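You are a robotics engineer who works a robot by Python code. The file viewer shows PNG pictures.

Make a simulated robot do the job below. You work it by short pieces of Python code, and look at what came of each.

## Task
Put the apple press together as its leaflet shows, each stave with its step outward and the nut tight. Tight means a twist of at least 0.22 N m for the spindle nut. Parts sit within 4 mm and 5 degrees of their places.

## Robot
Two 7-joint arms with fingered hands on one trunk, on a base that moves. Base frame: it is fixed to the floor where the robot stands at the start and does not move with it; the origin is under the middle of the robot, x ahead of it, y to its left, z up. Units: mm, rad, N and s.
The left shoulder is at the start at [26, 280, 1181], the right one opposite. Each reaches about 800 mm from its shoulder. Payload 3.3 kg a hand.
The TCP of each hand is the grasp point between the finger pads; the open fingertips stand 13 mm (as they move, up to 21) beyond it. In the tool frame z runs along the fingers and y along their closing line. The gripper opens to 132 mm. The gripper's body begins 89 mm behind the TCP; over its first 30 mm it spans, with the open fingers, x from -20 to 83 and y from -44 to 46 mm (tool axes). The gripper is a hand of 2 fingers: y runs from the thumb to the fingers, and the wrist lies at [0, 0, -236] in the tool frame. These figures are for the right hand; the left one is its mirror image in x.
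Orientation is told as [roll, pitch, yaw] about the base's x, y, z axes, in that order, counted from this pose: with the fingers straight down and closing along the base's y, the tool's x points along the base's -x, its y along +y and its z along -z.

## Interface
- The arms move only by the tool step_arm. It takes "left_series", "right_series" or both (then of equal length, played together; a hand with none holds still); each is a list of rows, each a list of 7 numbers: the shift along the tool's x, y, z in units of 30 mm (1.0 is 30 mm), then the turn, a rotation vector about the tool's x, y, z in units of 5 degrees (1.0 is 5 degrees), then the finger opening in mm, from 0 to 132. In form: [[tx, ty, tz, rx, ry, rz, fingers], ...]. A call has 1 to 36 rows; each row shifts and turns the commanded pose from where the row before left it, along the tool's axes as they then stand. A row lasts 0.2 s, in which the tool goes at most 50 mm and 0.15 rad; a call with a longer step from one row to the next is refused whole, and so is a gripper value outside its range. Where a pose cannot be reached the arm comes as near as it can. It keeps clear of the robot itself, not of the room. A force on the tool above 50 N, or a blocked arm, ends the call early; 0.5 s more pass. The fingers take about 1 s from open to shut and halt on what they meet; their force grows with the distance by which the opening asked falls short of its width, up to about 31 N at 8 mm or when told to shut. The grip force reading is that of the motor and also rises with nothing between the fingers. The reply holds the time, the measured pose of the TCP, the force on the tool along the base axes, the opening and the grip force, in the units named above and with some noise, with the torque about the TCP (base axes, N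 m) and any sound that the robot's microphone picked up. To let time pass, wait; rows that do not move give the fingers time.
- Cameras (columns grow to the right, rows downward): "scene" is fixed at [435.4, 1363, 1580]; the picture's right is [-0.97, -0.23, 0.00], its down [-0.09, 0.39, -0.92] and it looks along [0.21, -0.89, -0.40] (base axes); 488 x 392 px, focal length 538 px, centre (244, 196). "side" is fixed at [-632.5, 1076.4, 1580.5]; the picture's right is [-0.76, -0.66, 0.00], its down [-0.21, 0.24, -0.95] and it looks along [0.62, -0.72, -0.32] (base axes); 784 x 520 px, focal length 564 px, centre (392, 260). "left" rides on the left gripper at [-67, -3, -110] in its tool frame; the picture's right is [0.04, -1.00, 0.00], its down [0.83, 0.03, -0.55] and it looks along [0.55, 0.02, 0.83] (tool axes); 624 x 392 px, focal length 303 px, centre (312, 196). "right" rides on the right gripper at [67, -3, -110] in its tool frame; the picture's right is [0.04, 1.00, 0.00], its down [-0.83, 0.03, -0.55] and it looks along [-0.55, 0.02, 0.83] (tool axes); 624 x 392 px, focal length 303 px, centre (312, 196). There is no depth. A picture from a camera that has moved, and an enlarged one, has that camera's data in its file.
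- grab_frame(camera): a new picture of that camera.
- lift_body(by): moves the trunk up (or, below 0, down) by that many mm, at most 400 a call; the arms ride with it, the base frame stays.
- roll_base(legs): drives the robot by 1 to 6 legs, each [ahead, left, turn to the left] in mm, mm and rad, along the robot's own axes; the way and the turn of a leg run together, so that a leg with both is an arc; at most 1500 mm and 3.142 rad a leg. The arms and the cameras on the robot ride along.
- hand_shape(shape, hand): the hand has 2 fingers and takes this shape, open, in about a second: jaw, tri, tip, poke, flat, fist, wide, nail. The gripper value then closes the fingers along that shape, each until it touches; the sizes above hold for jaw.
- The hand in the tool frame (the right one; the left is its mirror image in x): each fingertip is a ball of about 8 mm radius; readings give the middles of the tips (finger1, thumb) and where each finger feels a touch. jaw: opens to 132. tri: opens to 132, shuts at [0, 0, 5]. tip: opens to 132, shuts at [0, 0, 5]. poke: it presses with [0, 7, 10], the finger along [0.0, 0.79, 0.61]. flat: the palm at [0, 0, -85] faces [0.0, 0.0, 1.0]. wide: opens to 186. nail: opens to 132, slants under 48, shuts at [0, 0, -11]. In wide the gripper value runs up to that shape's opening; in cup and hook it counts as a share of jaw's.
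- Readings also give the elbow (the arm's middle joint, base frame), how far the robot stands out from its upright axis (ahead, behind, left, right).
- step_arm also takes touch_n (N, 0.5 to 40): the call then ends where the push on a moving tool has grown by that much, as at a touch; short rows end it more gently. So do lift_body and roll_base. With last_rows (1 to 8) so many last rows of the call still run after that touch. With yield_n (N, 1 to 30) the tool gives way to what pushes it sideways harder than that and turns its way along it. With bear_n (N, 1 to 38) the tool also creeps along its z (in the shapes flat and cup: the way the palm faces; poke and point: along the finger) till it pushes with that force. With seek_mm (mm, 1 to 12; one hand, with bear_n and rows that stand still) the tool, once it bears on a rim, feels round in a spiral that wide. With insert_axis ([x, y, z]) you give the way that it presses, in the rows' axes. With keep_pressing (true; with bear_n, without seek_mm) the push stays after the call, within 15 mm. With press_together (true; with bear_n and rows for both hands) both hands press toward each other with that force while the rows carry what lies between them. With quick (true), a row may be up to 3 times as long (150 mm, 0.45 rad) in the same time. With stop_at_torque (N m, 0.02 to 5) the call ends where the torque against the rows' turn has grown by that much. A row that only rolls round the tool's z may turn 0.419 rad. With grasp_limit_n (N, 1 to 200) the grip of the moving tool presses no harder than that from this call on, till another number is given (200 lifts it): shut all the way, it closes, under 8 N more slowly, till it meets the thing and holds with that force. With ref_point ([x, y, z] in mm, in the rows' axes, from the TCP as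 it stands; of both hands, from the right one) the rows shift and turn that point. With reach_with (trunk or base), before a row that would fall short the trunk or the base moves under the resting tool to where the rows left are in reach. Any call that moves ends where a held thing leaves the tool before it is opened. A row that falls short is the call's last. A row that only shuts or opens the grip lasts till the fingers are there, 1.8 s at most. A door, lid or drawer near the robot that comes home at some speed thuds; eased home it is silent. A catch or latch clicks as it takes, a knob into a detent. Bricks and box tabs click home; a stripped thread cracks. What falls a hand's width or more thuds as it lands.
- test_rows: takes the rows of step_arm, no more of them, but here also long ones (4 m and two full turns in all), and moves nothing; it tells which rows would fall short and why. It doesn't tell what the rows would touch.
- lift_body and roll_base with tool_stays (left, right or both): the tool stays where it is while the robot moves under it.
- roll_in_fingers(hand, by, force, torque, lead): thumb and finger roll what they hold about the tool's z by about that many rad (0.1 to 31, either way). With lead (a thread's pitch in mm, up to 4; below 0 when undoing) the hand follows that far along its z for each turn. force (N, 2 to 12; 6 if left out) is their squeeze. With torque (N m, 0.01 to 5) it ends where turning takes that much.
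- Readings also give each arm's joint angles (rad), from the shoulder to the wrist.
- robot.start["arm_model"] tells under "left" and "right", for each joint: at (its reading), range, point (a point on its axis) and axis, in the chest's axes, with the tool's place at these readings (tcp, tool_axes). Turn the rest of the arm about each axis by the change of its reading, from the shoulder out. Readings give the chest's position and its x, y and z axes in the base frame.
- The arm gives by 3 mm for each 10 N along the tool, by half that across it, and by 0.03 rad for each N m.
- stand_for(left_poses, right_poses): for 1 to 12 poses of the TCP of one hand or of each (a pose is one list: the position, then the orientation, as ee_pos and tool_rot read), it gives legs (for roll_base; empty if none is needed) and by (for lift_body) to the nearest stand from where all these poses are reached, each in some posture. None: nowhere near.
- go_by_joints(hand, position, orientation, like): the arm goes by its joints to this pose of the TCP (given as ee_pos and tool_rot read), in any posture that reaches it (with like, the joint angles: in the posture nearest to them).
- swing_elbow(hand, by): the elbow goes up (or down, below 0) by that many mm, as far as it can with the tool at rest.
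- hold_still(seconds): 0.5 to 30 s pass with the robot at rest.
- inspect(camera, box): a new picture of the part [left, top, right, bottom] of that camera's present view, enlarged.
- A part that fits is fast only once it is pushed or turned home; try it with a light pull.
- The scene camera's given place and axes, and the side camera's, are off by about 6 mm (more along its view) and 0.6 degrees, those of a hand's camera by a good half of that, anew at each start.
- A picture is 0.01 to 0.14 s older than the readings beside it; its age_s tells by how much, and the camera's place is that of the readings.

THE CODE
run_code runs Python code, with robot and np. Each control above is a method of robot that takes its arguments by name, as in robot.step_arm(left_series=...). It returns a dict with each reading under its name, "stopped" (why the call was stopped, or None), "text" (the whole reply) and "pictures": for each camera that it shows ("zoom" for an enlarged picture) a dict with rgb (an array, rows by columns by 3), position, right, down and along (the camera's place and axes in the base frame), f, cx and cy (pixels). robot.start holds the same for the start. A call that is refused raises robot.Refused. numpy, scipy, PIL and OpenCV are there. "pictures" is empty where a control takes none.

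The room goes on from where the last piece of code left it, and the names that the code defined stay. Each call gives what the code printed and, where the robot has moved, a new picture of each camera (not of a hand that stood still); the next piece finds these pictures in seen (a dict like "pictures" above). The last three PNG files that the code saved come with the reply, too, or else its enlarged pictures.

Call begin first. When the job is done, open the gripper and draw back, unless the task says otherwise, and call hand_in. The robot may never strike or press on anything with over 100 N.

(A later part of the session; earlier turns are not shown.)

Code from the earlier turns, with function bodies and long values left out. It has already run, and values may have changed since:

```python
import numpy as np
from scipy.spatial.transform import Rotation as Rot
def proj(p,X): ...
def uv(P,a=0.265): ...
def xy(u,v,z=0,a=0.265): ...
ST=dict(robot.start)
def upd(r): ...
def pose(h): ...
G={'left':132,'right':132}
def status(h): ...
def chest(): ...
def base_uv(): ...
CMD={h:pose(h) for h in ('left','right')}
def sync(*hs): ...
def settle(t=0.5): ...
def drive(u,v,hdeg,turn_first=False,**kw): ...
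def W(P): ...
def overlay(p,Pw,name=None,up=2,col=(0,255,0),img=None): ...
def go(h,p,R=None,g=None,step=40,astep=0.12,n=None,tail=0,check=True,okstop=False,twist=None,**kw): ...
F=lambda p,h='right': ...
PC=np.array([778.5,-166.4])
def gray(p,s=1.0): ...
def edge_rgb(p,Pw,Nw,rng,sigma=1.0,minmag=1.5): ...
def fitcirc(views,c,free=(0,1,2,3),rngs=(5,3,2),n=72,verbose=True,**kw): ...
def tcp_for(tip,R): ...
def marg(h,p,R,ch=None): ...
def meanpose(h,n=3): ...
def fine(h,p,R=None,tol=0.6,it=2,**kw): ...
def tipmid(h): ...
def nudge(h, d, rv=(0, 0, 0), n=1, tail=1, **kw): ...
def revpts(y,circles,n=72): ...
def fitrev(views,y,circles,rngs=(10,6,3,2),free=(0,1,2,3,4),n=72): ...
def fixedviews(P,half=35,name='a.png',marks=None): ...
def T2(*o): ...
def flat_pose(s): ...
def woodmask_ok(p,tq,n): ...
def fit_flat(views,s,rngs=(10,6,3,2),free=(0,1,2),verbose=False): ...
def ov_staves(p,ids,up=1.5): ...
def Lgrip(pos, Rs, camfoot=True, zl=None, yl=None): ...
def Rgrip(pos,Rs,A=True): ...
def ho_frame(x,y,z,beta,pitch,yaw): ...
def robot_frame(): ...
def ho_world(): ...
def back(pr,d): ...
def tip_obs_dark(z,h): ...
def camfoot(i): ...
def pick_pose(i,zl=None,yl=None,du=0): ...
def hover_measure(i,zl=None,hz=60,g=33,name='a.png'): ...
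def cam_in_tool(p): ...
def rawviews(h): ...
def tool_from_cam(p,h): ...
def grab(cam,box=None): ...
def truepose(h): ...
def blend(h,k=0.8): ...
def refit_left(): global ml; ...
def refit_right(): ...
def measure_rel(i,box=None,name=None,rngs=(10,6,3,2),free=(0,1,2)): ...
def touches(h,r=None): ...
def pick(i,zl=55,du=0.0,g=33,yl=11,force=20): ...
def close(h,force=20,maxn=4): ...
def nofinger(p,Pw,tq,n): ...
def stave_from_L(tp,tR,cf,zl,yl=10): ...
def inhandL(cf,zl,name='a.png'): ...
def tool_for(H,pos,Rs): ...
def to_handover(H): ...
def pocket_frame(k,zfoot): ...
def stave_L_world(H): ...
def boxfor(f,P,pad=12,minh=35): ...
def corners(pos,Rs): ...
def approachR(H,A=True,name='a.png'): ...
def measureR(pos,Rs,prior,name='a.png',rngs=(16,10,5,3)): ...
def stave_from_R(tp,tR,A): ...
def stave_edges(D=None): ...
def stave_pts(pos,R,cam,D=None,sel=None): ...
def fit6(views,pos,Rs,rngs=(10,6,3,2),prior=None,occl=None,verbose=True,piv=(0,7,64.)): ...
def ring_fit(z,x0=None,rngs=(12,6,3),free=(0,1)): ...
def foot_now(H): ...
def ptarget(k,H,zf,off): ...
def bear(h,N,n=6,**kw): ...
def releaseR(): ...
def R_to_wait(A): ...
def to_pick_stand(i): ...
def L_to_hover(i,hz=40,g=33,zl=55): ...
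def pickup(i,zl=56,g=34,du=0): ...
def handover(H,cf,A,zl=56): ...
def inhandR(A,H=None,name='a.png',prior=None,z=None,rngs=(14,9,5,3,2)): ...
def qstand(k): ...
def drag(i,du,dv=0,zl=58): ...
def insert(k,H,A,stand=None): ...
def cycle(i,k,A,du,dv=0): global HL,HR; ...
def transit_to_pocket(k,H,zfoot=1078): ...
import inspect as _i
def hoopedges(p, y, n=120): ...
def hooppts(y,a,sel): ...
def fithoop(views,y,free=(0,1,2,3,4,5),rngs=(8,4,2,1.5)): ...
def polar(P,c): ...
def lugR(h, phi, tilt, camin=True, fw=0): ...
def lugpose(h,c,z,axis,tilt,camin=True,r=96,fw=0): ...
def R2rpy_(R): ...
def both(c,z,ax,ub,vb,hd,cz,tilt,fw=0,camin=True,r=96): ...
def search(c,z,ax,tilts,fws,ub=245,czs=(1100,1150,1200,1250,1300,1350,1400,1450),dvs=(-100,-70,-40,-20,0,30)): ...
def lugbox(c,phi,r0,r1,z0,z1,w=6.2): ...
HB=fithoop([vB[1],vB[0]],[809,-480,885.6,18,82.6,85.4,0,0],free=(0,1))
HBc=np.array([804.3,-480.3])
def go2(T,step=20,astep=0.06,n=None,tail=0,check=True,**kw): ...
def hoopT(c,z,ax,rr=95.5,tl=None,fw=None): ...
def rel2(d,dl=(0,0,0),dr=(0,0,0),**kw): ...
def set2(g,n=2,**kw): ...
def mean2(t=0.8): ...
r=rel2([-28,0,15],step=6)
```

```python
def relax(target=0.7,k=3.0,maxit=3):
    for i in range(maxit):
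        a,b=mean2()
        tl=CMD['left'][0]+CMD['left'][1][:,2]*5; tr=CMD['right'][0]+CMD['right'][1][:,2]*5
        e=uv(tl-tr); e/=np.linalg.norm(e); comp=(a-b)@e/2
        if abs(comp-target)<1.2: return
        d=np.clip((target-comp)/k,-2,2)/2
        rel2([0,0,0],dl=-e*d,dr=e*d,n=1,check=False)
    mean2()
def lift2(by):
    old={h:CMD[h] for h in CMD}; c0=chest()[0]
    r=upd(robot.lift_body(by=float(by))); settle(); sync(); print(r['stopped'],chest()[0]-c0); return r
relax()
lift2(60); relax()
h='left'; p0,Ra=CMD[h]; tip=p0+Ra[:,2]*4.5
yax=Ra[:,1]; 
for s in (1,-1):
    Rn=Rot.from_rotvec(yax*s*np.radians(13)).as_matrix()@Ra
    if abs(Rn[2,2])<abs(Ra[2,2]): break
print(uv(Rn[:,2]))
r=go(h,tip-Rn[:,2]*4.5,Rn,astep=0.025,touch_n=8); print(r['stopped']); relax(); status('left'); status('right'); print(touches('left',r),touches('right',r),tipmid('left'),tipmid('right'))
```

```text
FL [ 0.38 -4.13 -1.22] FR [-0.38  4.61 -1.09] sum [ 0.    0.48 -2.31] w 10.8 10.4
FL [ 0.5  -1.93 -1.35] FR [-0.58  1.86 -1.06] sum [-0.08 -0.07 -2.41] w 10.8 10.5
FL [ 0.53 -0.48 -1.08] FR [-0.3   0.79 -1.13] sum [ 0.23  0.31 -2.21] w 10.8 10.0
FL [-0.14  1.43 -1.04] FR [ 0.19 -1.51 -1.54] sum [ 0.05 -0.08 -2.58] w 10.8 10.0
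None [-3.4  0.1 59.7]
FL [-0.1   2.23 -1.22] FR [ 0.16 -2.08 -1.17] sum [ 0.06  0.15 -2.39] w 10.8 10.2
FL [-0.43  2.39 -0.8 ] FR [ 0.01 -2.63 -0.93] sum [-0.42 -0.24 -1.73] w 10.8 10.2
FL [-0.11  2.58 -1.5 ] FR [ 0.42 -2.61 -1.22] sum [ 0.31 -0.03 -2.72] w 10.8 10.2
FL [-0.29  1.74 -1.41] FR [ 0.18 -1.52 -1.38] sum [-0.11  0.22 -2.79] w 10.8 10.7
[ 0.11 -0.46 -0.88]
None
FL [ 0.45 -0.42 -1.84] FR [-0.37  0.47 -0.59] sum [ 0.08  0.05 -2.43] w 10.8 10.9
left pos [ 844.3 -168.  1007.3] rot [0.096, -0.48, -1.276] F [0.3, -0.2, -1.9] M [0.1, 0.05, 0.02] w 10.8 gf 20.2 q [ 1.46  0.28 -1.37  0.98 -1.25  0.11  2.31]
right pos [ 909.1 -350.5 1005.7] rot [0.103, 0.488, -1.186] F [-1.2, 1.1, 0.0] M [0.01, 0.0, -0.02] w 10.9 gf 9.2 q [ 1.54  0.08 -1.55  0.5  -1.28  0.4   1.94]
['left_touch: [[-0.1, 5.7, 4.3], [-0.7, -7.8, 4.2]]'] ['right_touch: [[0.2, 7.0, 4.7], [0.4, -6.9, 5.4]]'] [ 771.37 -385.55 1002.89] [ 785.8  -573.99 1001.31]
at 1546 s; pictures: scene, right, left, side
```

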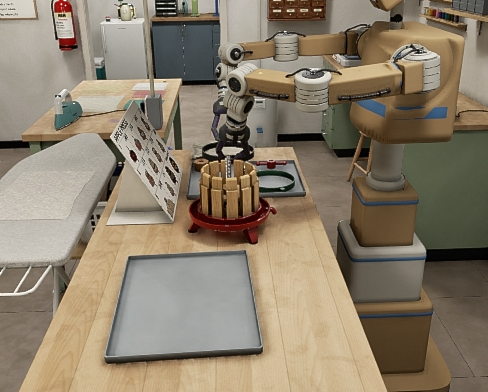

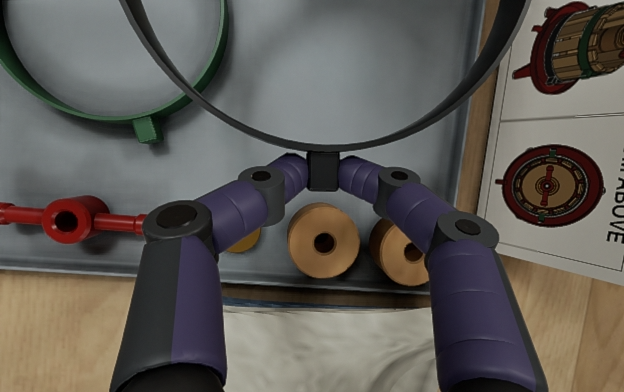

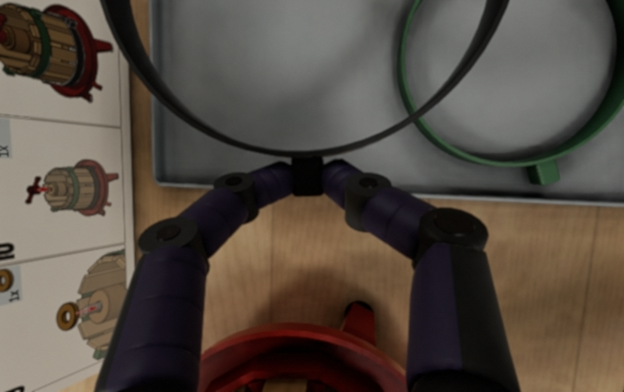

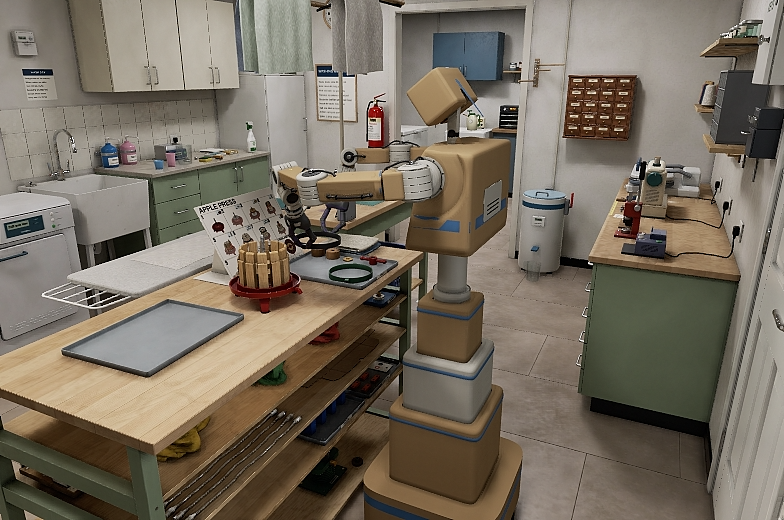

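```python
lift2(125); mean2(); status('left'); status('right')
c=(tipmid('left')+tipmid('right'))/2; print(c, base_uv())
assert c[2]>1122
bu,bv,bh=base_uv()
drive(bu,bv+(PC[1]-c[1]),0); mean2(); c=(tipmid('left')+tipmid('right'))/2; print(c); status('left'); status('right')
```

```text
None [  0.5   0.7 125.3]
FL [ 0.23 -1.3  -1.47] FR [-0.41  1.05 -0.77] sum [-0.18 -0.25 -2.24] w 10.8 10.9
left pos [ 843.5 -167.2 1132.3] rot [0.096, -0.48, -1.276] F [1.2, -0.7, -1.9] M [0.08, 0.03, 0.06] w 10.8 gf 19.9 q [ 1.34  0.21 -1.    0.84 -1.44 -0.17  2.13]
right pos [ 909.  -351.5 1130.4] rot [0.102, 0.488, -1.186] F [0.0, 1.1, -0.5] M [-0.01, -0.02, 0.02] w 10.9 gf 20.1 q [ 1.54  0.04 -1.56  0.41 -1.3   0.42  1.89]
[ 778.12 -479.75 1126.95] (np.float64(245.78662422307627), np.float64(-476.0930112415265), np.float64(-0.17188733853924712))
base [ 247.96 -160.34   -0.29]
FL [-0.09 -0.78 -1.53] FR [-0.24  1.31 -0.92] sum [-0.33  0.53 -2.45] w 10.8 10.9
[ 778.83 -165.78 1125.75]
left pos [ 762.4  136.2 1130.9] rot [0.095, -0.48, -1.282] F [0.6, -0.7, -2.6] M [0.05, 0.04, 0.04] w 10.8 gf 20.0 q [ 1.34  0.21 -1.    0.84 -1.44 -0.17  2.12]
right pos [ 827.   -48.5 1129.4] rot [0.103, 0.488, -1.19] F [0.2, 0.6, -0.7] M [0.01, 0.0, 0.01] w 10.9 gf 19.6 q [ 1.54  0.04 -1.56  0.41 -1.3   0.42  1.89]
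at 1553 s; pictures: scene, right, left, side
```

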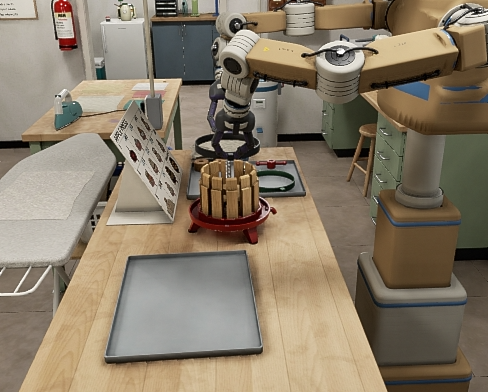

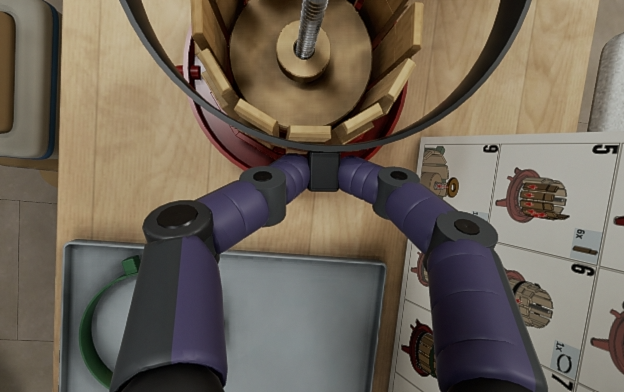

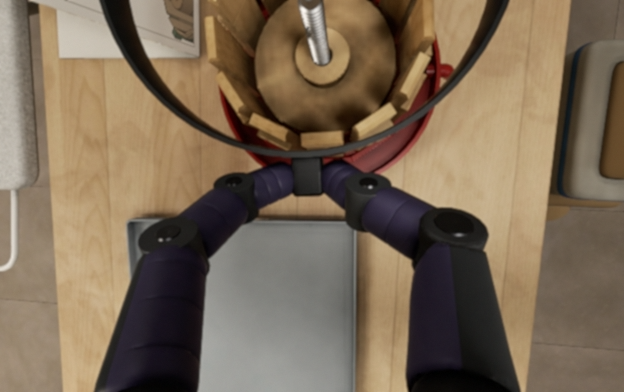

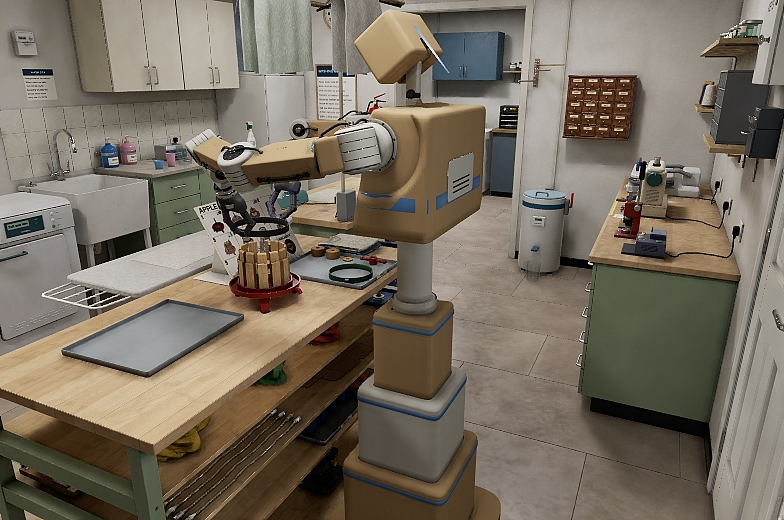

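```python
lift2(-42); r=upd(robot.lift_body(by=-60,tool_stays='both')); settle(); sync(); relax()
def hoopviews(half=170):
    V={}
    for h in ('left','right'):
        V[h]=F(grab(h,[312-half-40,0,312+half+40,int((2*half+80)*392/624)]),h)
    return V
c=(tipmid('left')+tipmid('right'))/2; print(c)
V=hoopviews()
y0=[c[0],c[1],c[2]-10.5,18,82.6,85.4,0,0]
Hl=fithoop([V['left']],y0,free=(0,1,2,6,7)); Hr=fithoop([V['right']],y0,free=(0,1,2,6,7)); H2=fithoop([V['left'],V['right']],y0,free=(0,1,2,6,7))
def stavepts(zs=((1064,66),(1064,74),(1032,80))):
    P=[]
    for k in range(12):
        a=np.radians(5.4+30*k); er=np.array([np.cos(a),np.sin(a),0]); et=np.array([-np.sin(a),np.cos(a),0])
        for z,r in zs:
            for t in (-14,0,14): P.append(np.r_[PC[:2],z]+er*r+et*t)
    return W(np.array(P))
for h,H in (('left',Hl),('right',Hr)):
    im=overlay(V[h],hooppts(H,*hoopedges(V[h],H))[0]); overlay(V[h],stavepts(),h+'.png',col=(255,0,0),img=im)
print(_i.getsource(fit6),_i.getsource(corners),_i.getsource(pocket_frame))
```

```text
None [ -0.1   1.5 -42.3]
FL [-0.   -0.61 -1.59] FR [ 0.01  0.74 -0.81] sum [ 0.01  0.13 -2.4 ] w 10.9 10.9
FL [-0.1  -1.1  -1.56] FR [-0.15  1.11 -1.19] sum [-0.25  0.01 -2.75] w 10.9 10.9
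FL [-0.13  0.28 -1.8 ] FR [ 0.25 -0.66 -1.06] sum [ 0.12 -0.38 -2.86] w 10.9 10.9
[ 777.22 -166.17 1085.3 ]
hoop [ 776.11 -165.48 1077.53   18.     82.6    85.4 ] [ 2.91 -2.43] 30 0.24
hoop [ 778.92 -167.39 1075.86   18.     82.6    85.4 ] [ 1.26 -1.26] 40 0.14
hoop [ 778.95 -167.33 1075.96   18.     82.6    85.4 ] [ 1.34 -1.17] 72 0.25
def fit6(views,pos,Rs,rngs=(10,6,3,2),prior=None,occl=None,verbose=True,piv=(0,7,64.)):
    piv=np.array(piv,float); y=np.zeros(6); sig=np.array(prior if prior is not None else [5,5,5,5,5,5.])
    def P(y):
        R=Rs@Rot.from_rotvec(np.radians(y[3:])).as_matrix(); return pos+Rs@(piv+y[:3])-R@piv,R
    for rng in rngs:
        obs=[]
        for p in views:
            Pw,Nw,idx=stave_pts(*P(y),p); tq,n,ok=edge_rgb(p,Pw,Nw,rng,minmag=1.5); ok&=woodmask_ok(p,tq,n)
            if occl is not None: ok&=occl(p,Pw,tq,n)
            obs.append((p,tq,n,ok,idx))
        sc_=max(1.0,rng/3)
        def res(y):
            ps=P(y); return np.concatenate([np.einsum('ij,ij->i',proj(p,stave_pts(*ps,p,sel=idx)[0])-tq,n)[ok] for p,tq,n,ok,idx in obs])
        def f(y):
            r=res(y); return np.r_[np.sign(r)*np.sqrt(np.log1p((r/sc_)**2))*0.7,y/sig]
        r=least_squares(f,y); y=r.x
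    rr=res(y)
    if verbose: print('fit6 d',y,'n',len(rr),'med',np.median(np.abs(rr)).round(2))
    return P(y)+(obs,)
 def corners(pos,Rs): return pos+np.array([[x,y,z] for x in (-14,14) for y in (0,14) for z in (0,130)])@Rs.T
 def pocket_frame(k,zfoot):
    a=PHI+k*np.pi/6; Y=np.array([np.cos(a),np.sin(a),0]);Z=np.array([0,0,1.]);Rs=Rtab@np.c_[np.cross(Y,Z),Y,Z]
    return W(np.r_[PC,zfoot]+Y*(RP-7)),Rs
at 1562 s; pictures: scene, right, left, side, left.png, right.png
```

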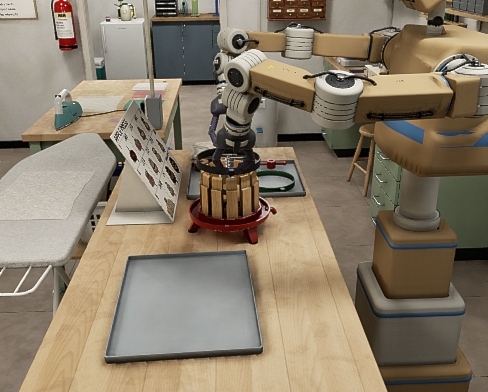

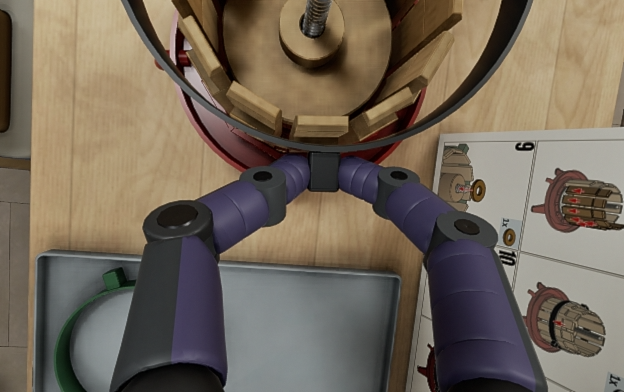

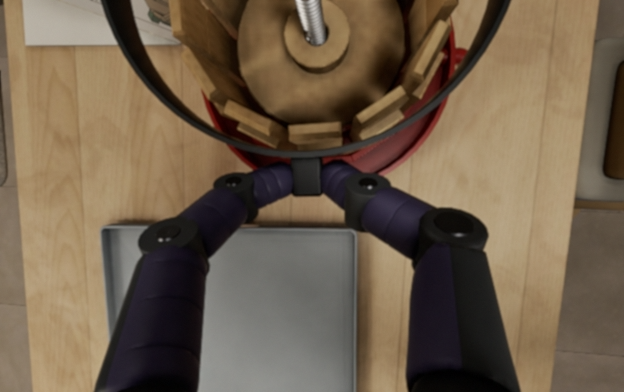

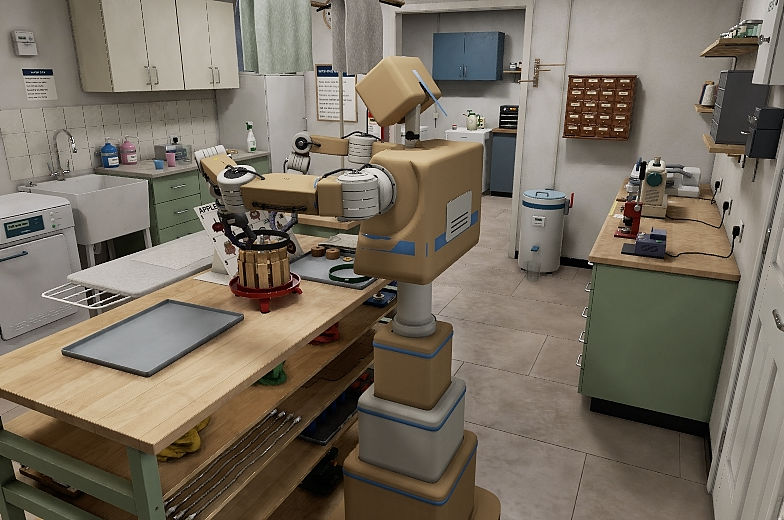

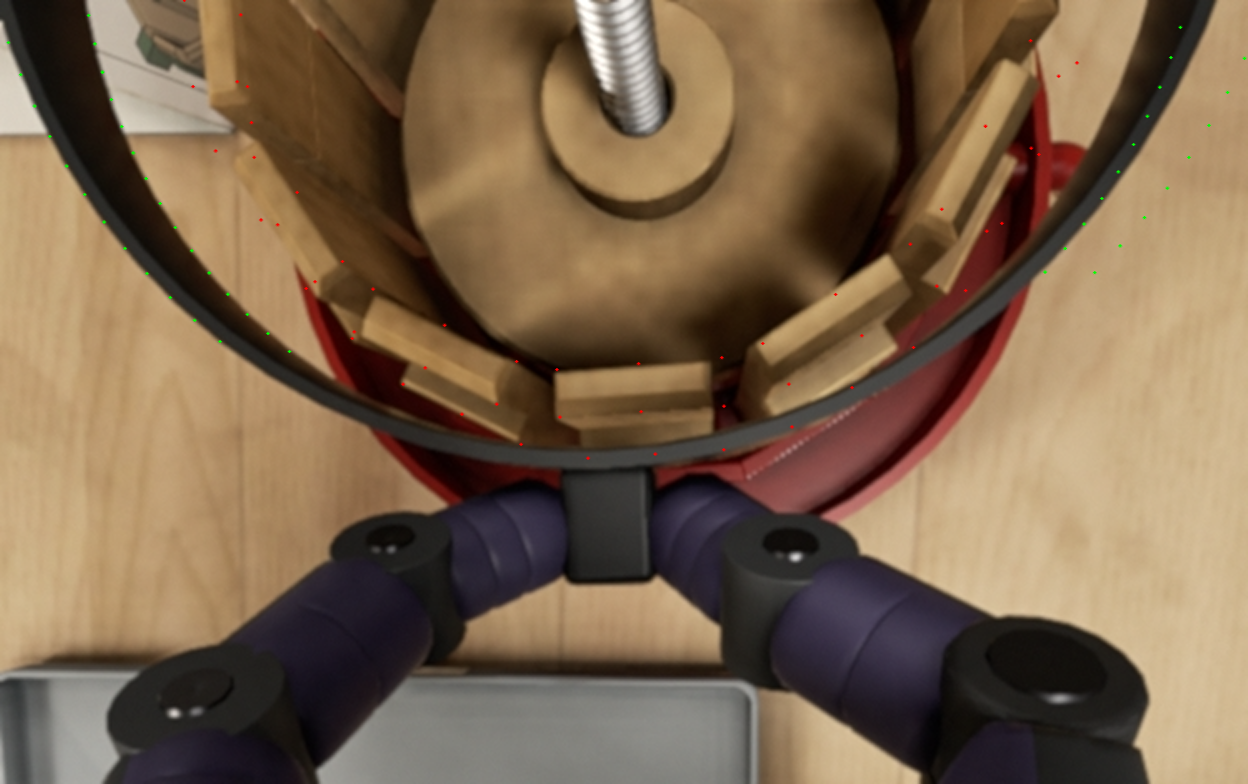

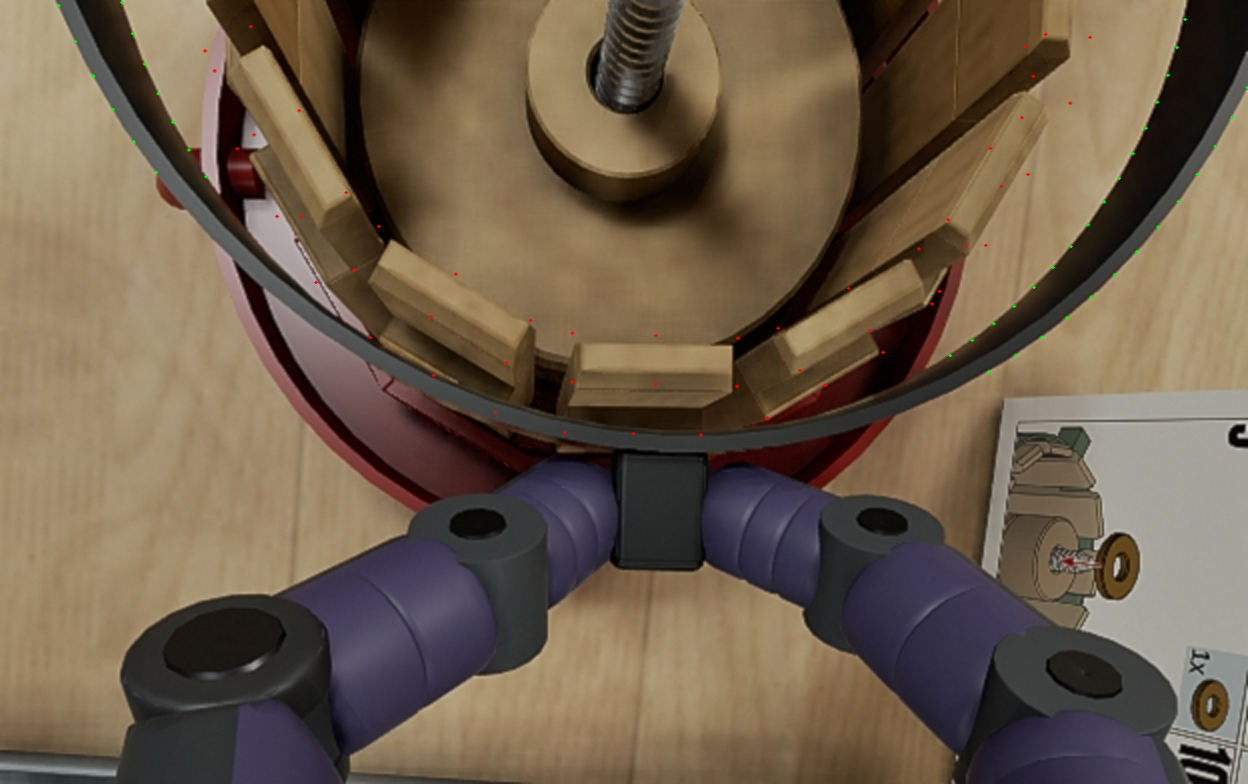

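```python
def hoopedges(p,y,n=180,lugax=None):
    Rr=Rot.from_rotvec([y[6],y[7],0]).as_matrix()
    cam=Rr.T@(uv(np.array(p['position']))-y[:3])
    a=np.linspace(0,2*np.pi,n,endpoint=False); er=np.c_[np.cos(a),np.sin(a),0*a]
    d=er@cam; nl=np.ones(n,bool)
    if LUGAX is not None: nl=np.abs(np.cos(a-np.radians(LUGAX)))<np.cos(np.radians(22))
    sel=[(1,5,(d<y[5])&nl),(0,5,(d>y[5])&nl),(0,4,d<y[4]),(1,4,d>y[4])]
    return a,sel
LUGAX=94
Hr=fithoop([V['right']],Hr,free=(0,1,2,6,7),rngs=(4,2,1.5)); 
Hl=fithoop([V['left']],Hr,free=(0,1,2,6,7),rngs=(12,8,4,2,1.5))
H2=fithoop([V['left'],V['right']],(Hl+Hr)/2,free=(0,1,2,6,7),rngs=(6,4,2))
for h,H in (('left',Hl),('right',Hr)):
    im=overlay(V[h],hooppts(H,*hoopedges(V[h],H))[0],h+'.png')
for h in ('left','right'):
    tp,tR=truepose(h); print(h,uv(tp+5*tR[:,2]))
o=fixedviews(xy(778,-166,1060),half=130,name='a.png')
```

```text
hoop [ 778.89 -167.27 1076.12   18.     82.6    85.4 ] [ 1.28 -1.28] 110 0.24
hoop [ 780.26 -167.5  1073.3    18.     82.6    85.4 ] [ 1.28 -1.48] 110 0.24
hoop [ 780.17 -167.33 1072.79   18.     82.6    85.4 ] [ 1.88 -1.76] 199 0.38
left [ 773.14  -73.24 1085.48]
right [ 784.77 -261.16 1083.95]
at 1562 s; pictures: left.png, right.png, a.png
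```

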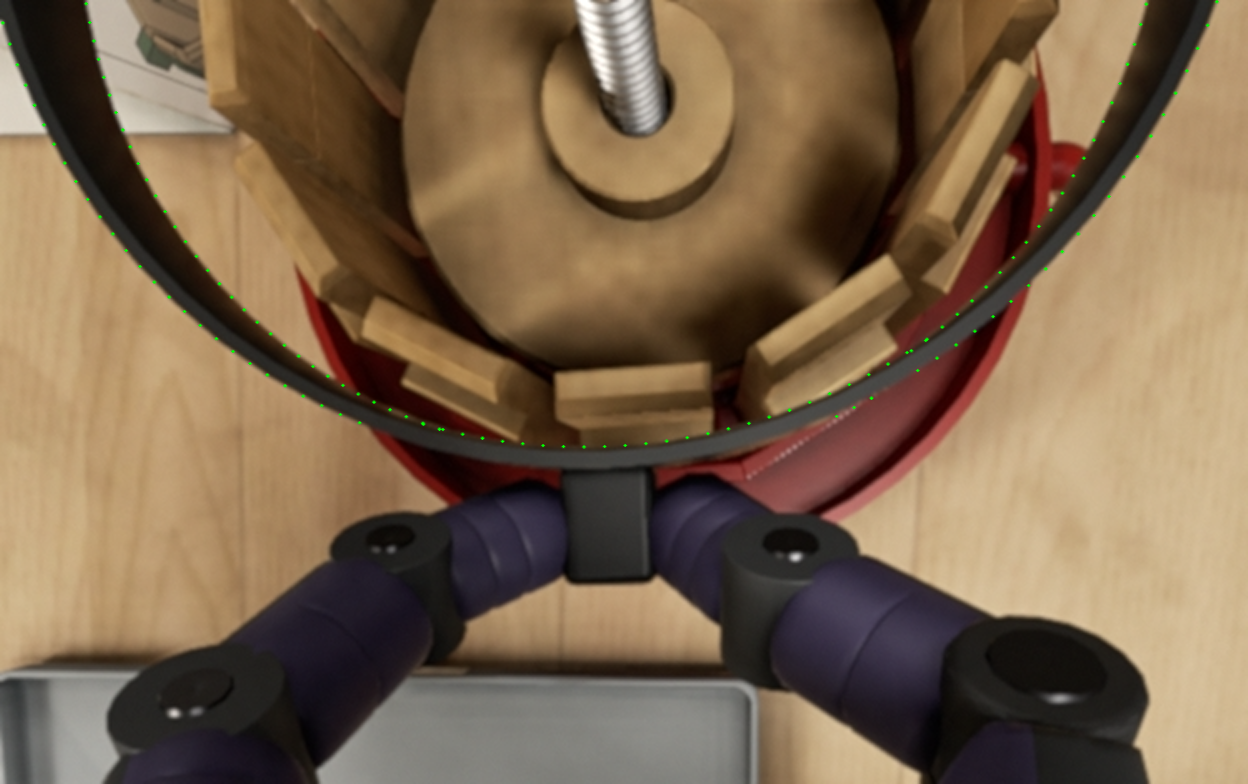

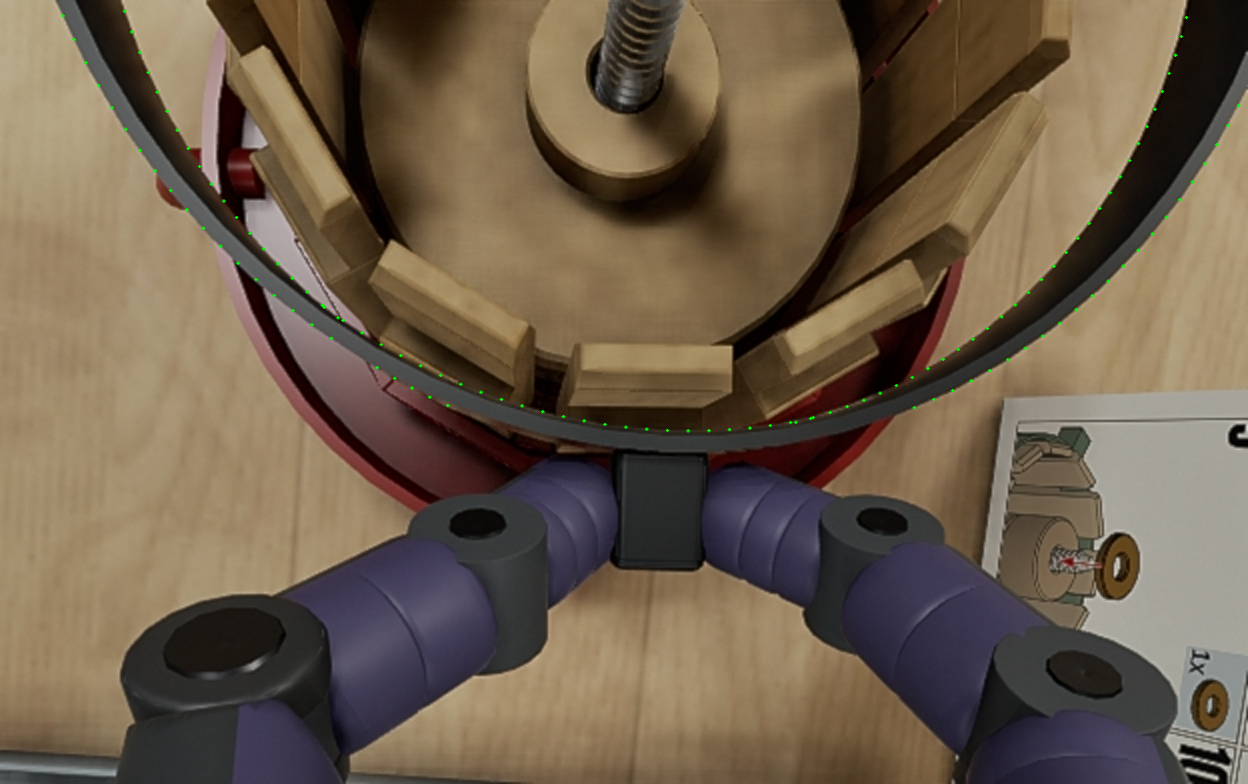

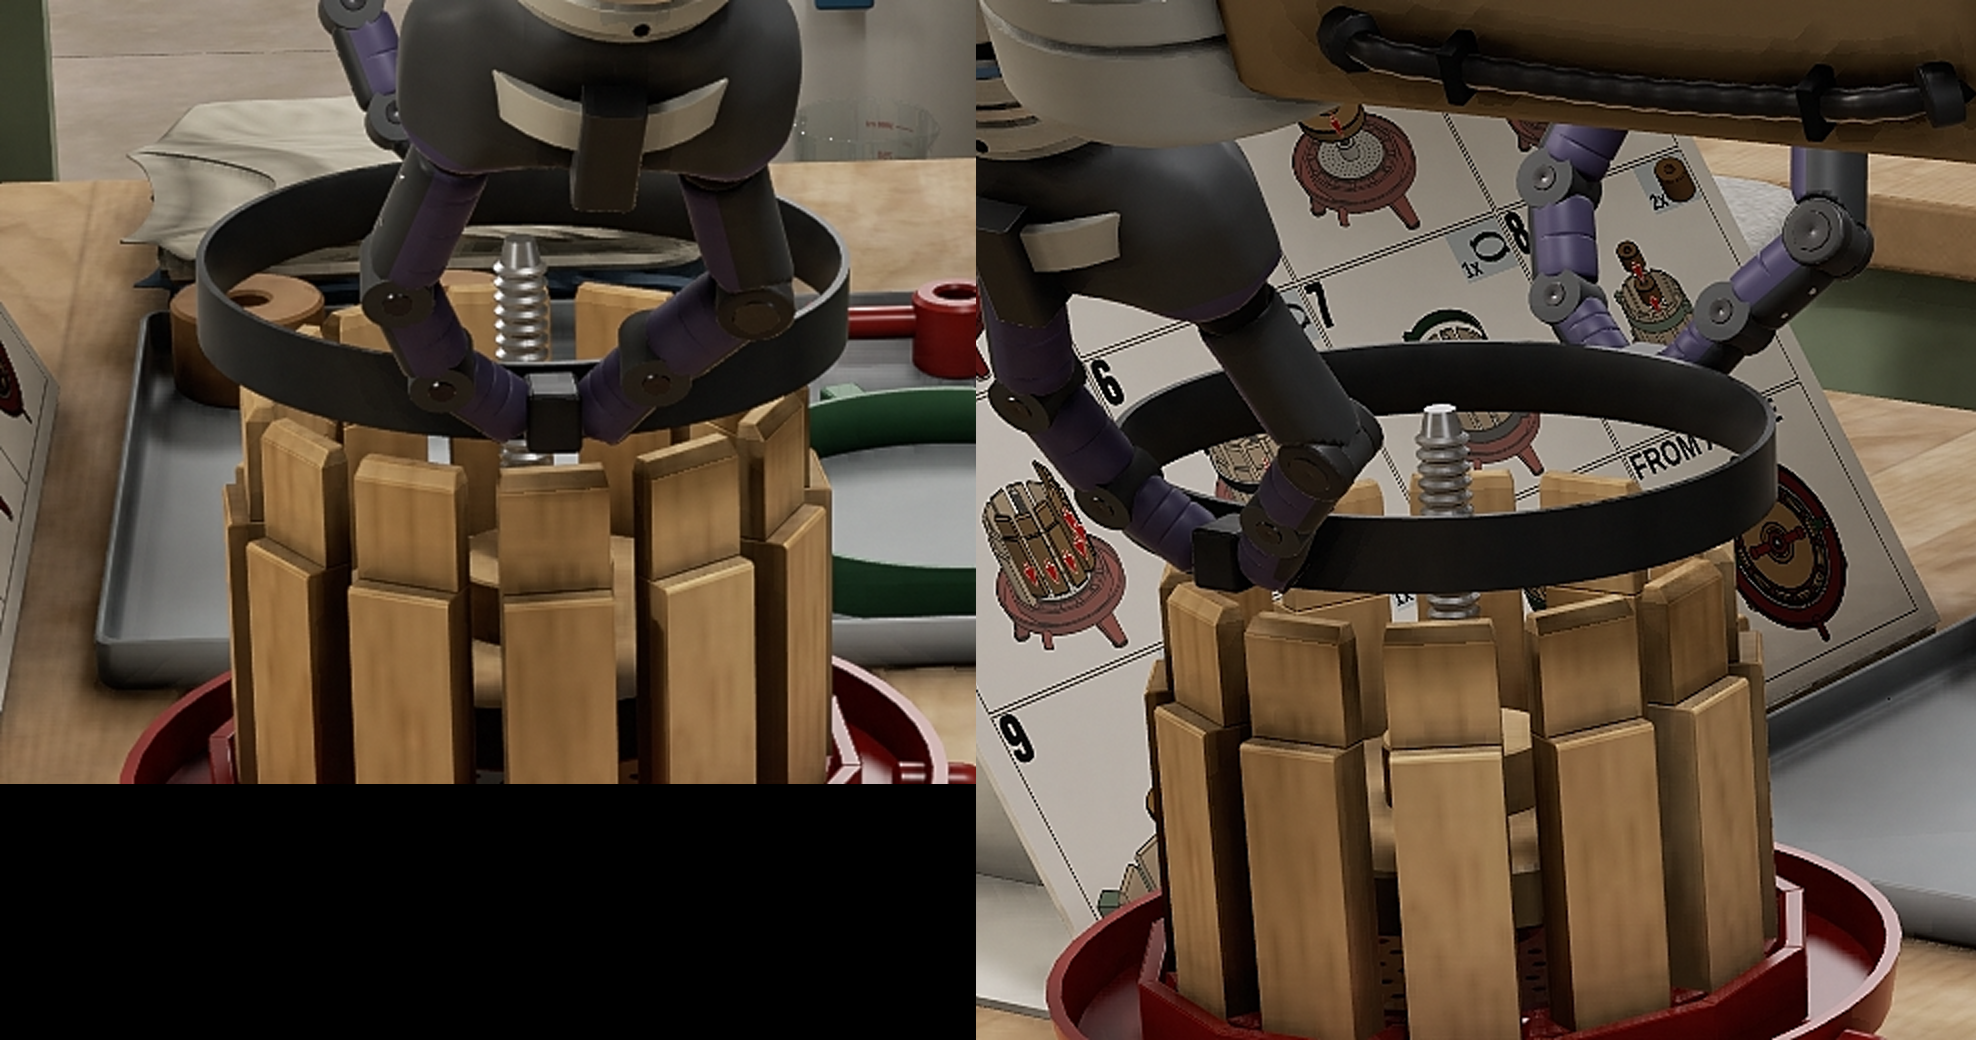

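```python
def tipc(h): return CMD[h][0]+CMD[h][1][:,2]*5
def rigid2(d,rv=(0,0,0),**kw):
    c=(tipc('left')+tipc('right'))/2; Q=Rot.from_rotvec(W(np.radians(np.array(rv,float)))).as_matrix()
    return go2({h:(c+W(np.array(d,float))+Q@(CMD[h][0]-c),Q@CMD[h][1]) for h in ('left','right')},**kw)
r=rigid2([-0.6,0.7,-4],[-0.9,1.4,1.7],n=3); relax()
r=rigid2([0,0,-30],step=4,touch_n=3); print(r['stopped']); mean2()
def hoopnow(r_in=82.6,r_out=85.4,name=True):
    global V,Hl,Hr
    V=hoopviews(); t={h:(lambda q:uv(q[0]+5*q[1][:,2]))(V[h]['tool'] if 'tool' in V[h] else truepose(h)) for h in V}
    t={h:(lambda q:uv(q[0]+5*q[1][:,2]))(truepose(h)) for h in V}
    c=(t['left']+t['right'])/2; d=t['left']-t['right']; print('tips mid',c.round(2),'axis',np.degrees(np.arctan2(d[1],d[0])).round(1),'dz',d[2].round(1))
    y0=[c[0],c[1],c[2]-10,18,r_in,r_out,0,0]
    Hr=fithoop([V['right']],y0,free=(0,1,2,6,7),rngs=(10,6,4,2,1.5)); Hl=fithoop([V['left']],y0,free=(0,1,2,6,7),rngs=(12,8,4,2,1.5))
    for h,H in (('left',Hl),('right',Hr)):
        im=overlay(V[h],hooppts(H,*hoopedges(V[h],H))[0]); overlay(V[h],stavepts(),h+'.png',col=(255,0,0),img=im)
hoopnow(); o=fixedviews(xy(778,-166,1040),half=110,name='a.png')
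```

```text
FL [ 0.11  2.1  -1.27] FR [ 0.06 -1.85 -0.98] sum [ 0.17  0.25 -2.25] w 10.9 10.9
FL [-0.28  1.85 -1.61] FR [ 0.06 -1.58 -0.77] sum [-0.22  0.27 -2.38] w 10.9 10.9
None
FL [-0.55  2.36 -1.31] FR [ 0.05 -2.34 -0.66] sum [-0.5   0.02 -1.97] w 10.9 10.5
tips mid [ 779.1  -166.13 1050.6 ] axis 95.1 dz -0.8
hoop [ 778.73 -166.74 1040.87   18.     82.6    85.4 ] [-0.   -0.19] 105 0.21
hoop [ 780.12 -166.3  1039.64   18.     82.6    85.4 ] [ 0.36 -0.66] 98 0.24
at 1568 s; pictures: scene, right, left, side, left.png, right.png, a.png
```

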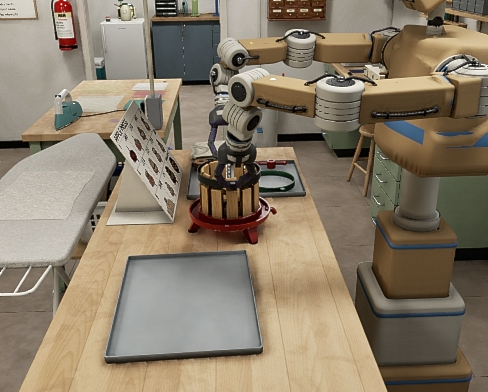

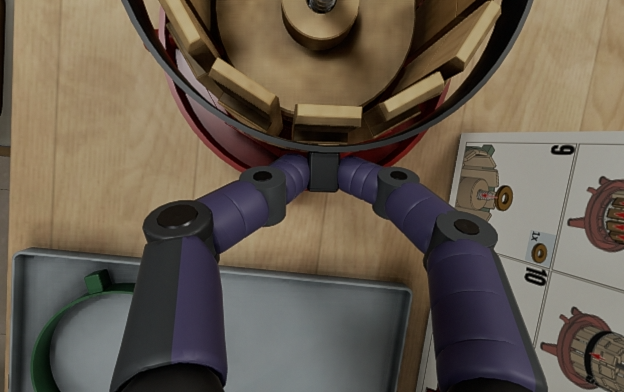

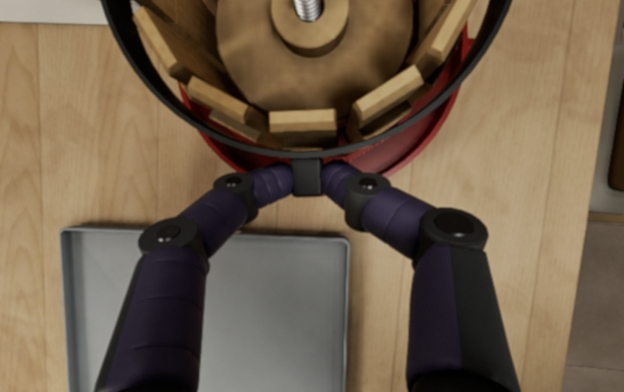

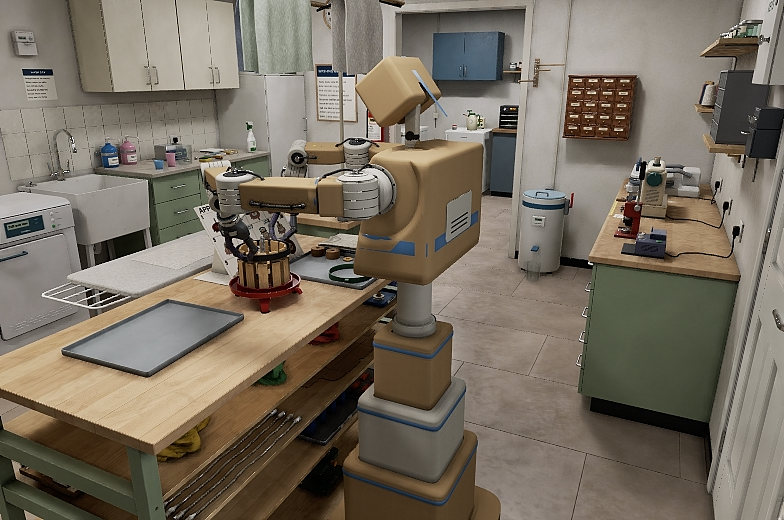

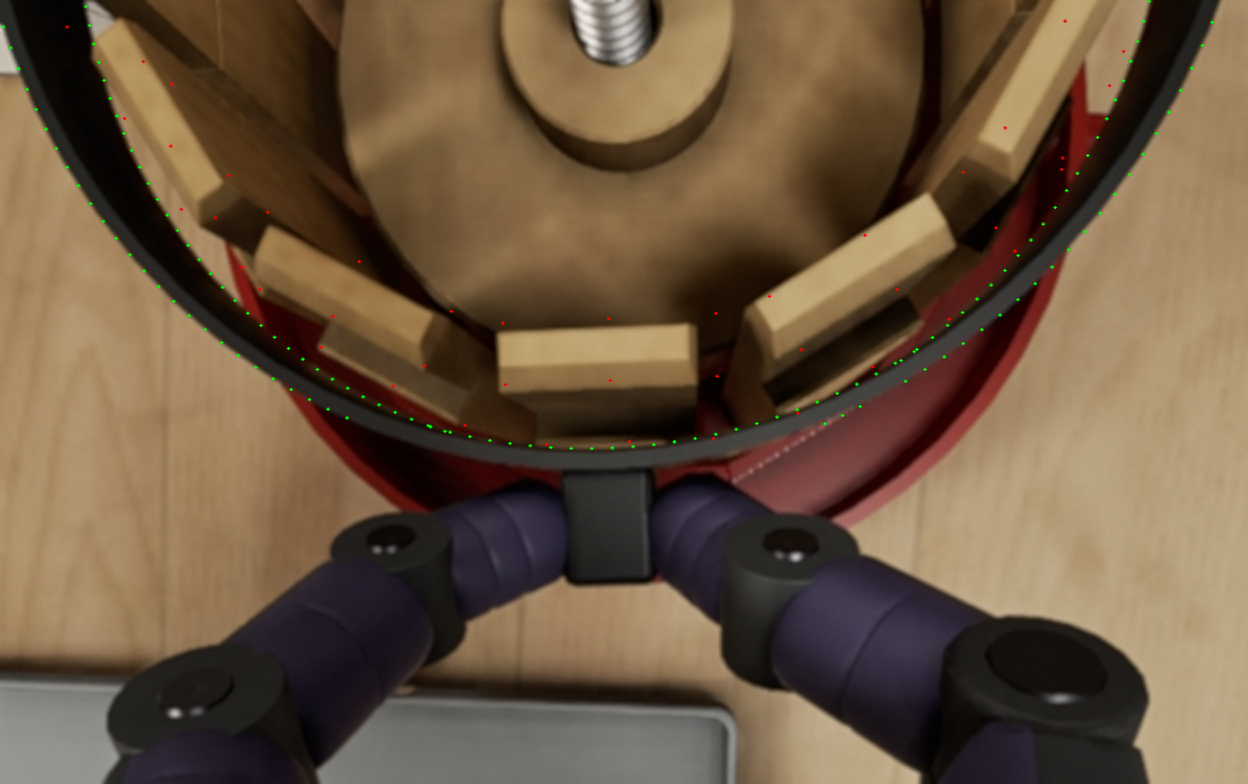

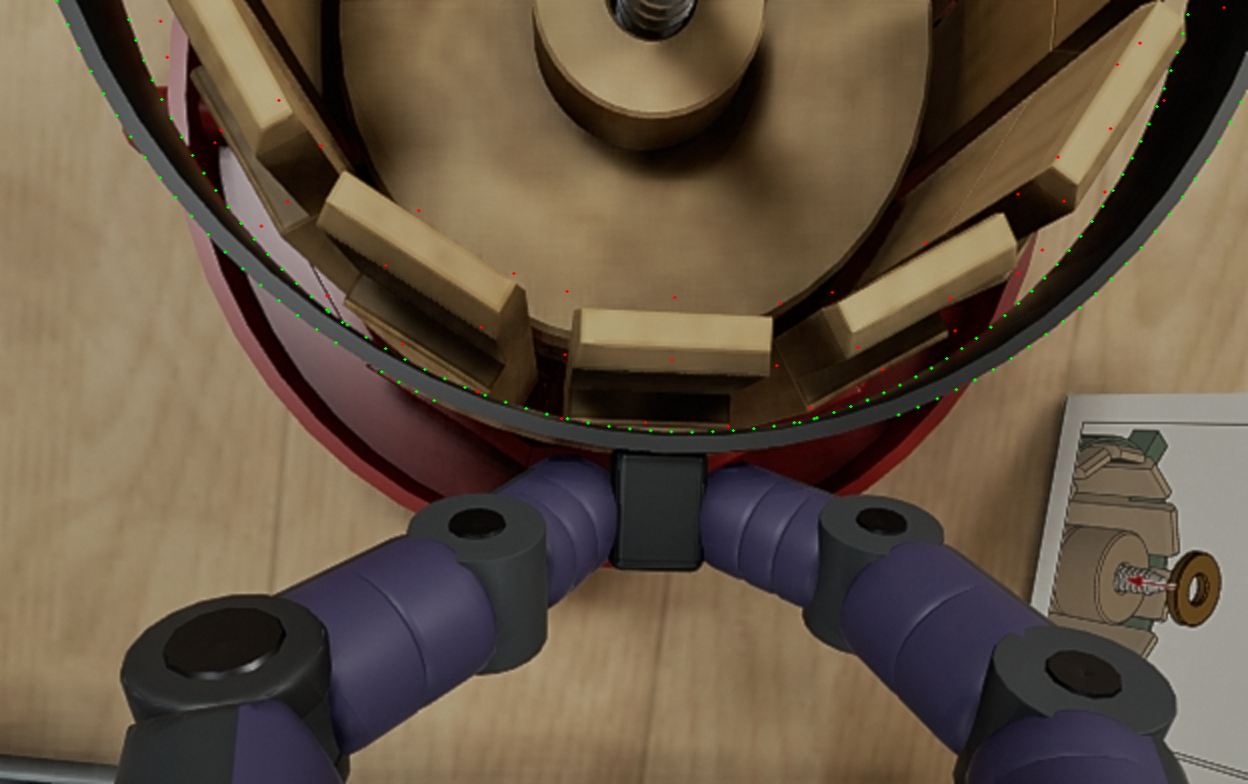

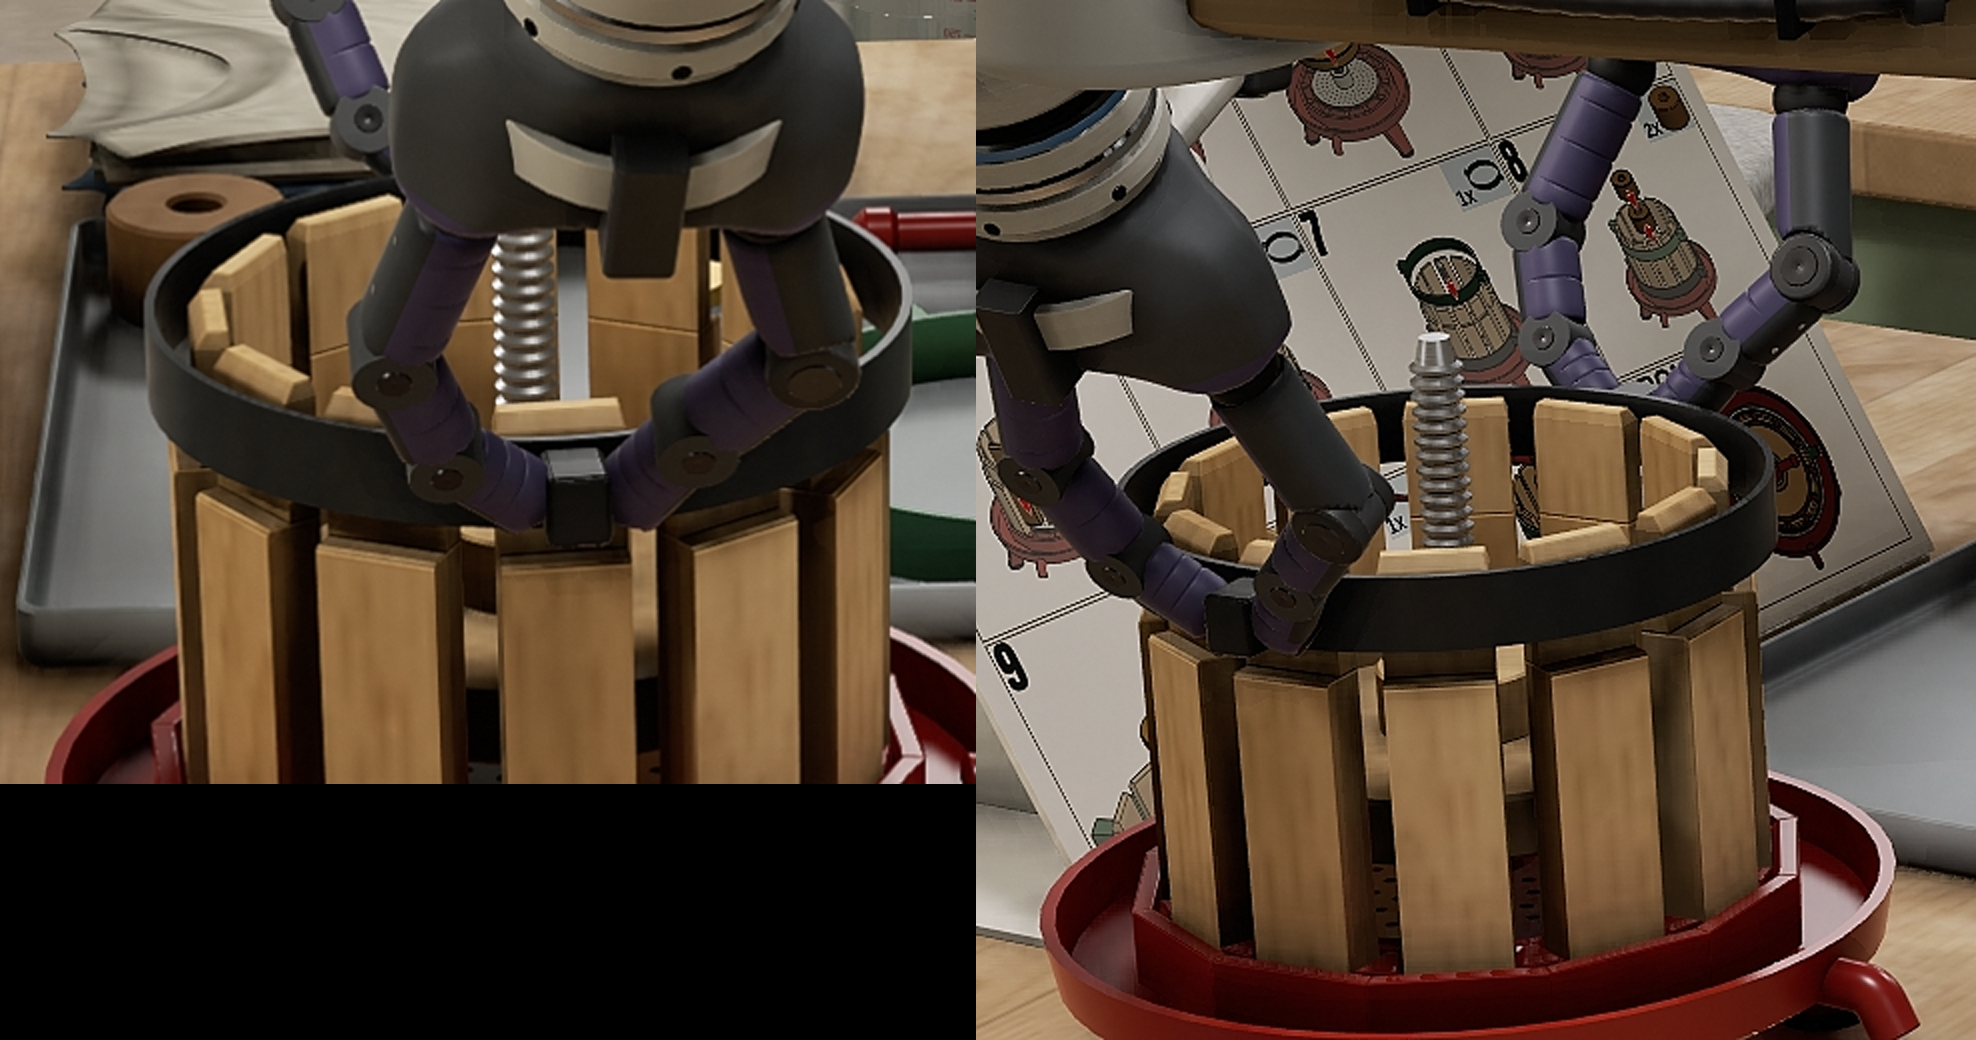

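```python
def midz():
    t=[(lambda q:uv(q[0]+5*q[1][:,2]))(truepose(h)) for h in ('left','right')]; return ((t[0]+t[1])/2).round(2),round(t[0][2]-t[1][2],1)
r=rel2([0,0,-5],dl=(0,0.3,0),dr=(0,-0.3,0),step=2,check=False); mean2()
r=rel2([0,0,-14],step=1.2,touch_n=2.5,check=False); print(r['stopped']); mean2(); print(midz())
o=fixedviews(xy(778,-166,1030),half=110,name='a.png')
```

```text
FL [-0.06  0.28 -1.52] FR [ 0.17 -0.44 -1.03] sum [ 0.11 -0.16 -2.55] w 10.9 10.5
None
FL [-0.14  0.02 -1.73] FR [-0.05  0.28 -0.87] sum [-0.19  0.3  -2.6 ] w 10.9 10.5
(array([ 778.1 , -165.64, 1032.44]), np.float64(-1.3))
at 1574 s; pictures: scene, right, left, side, a.png
```

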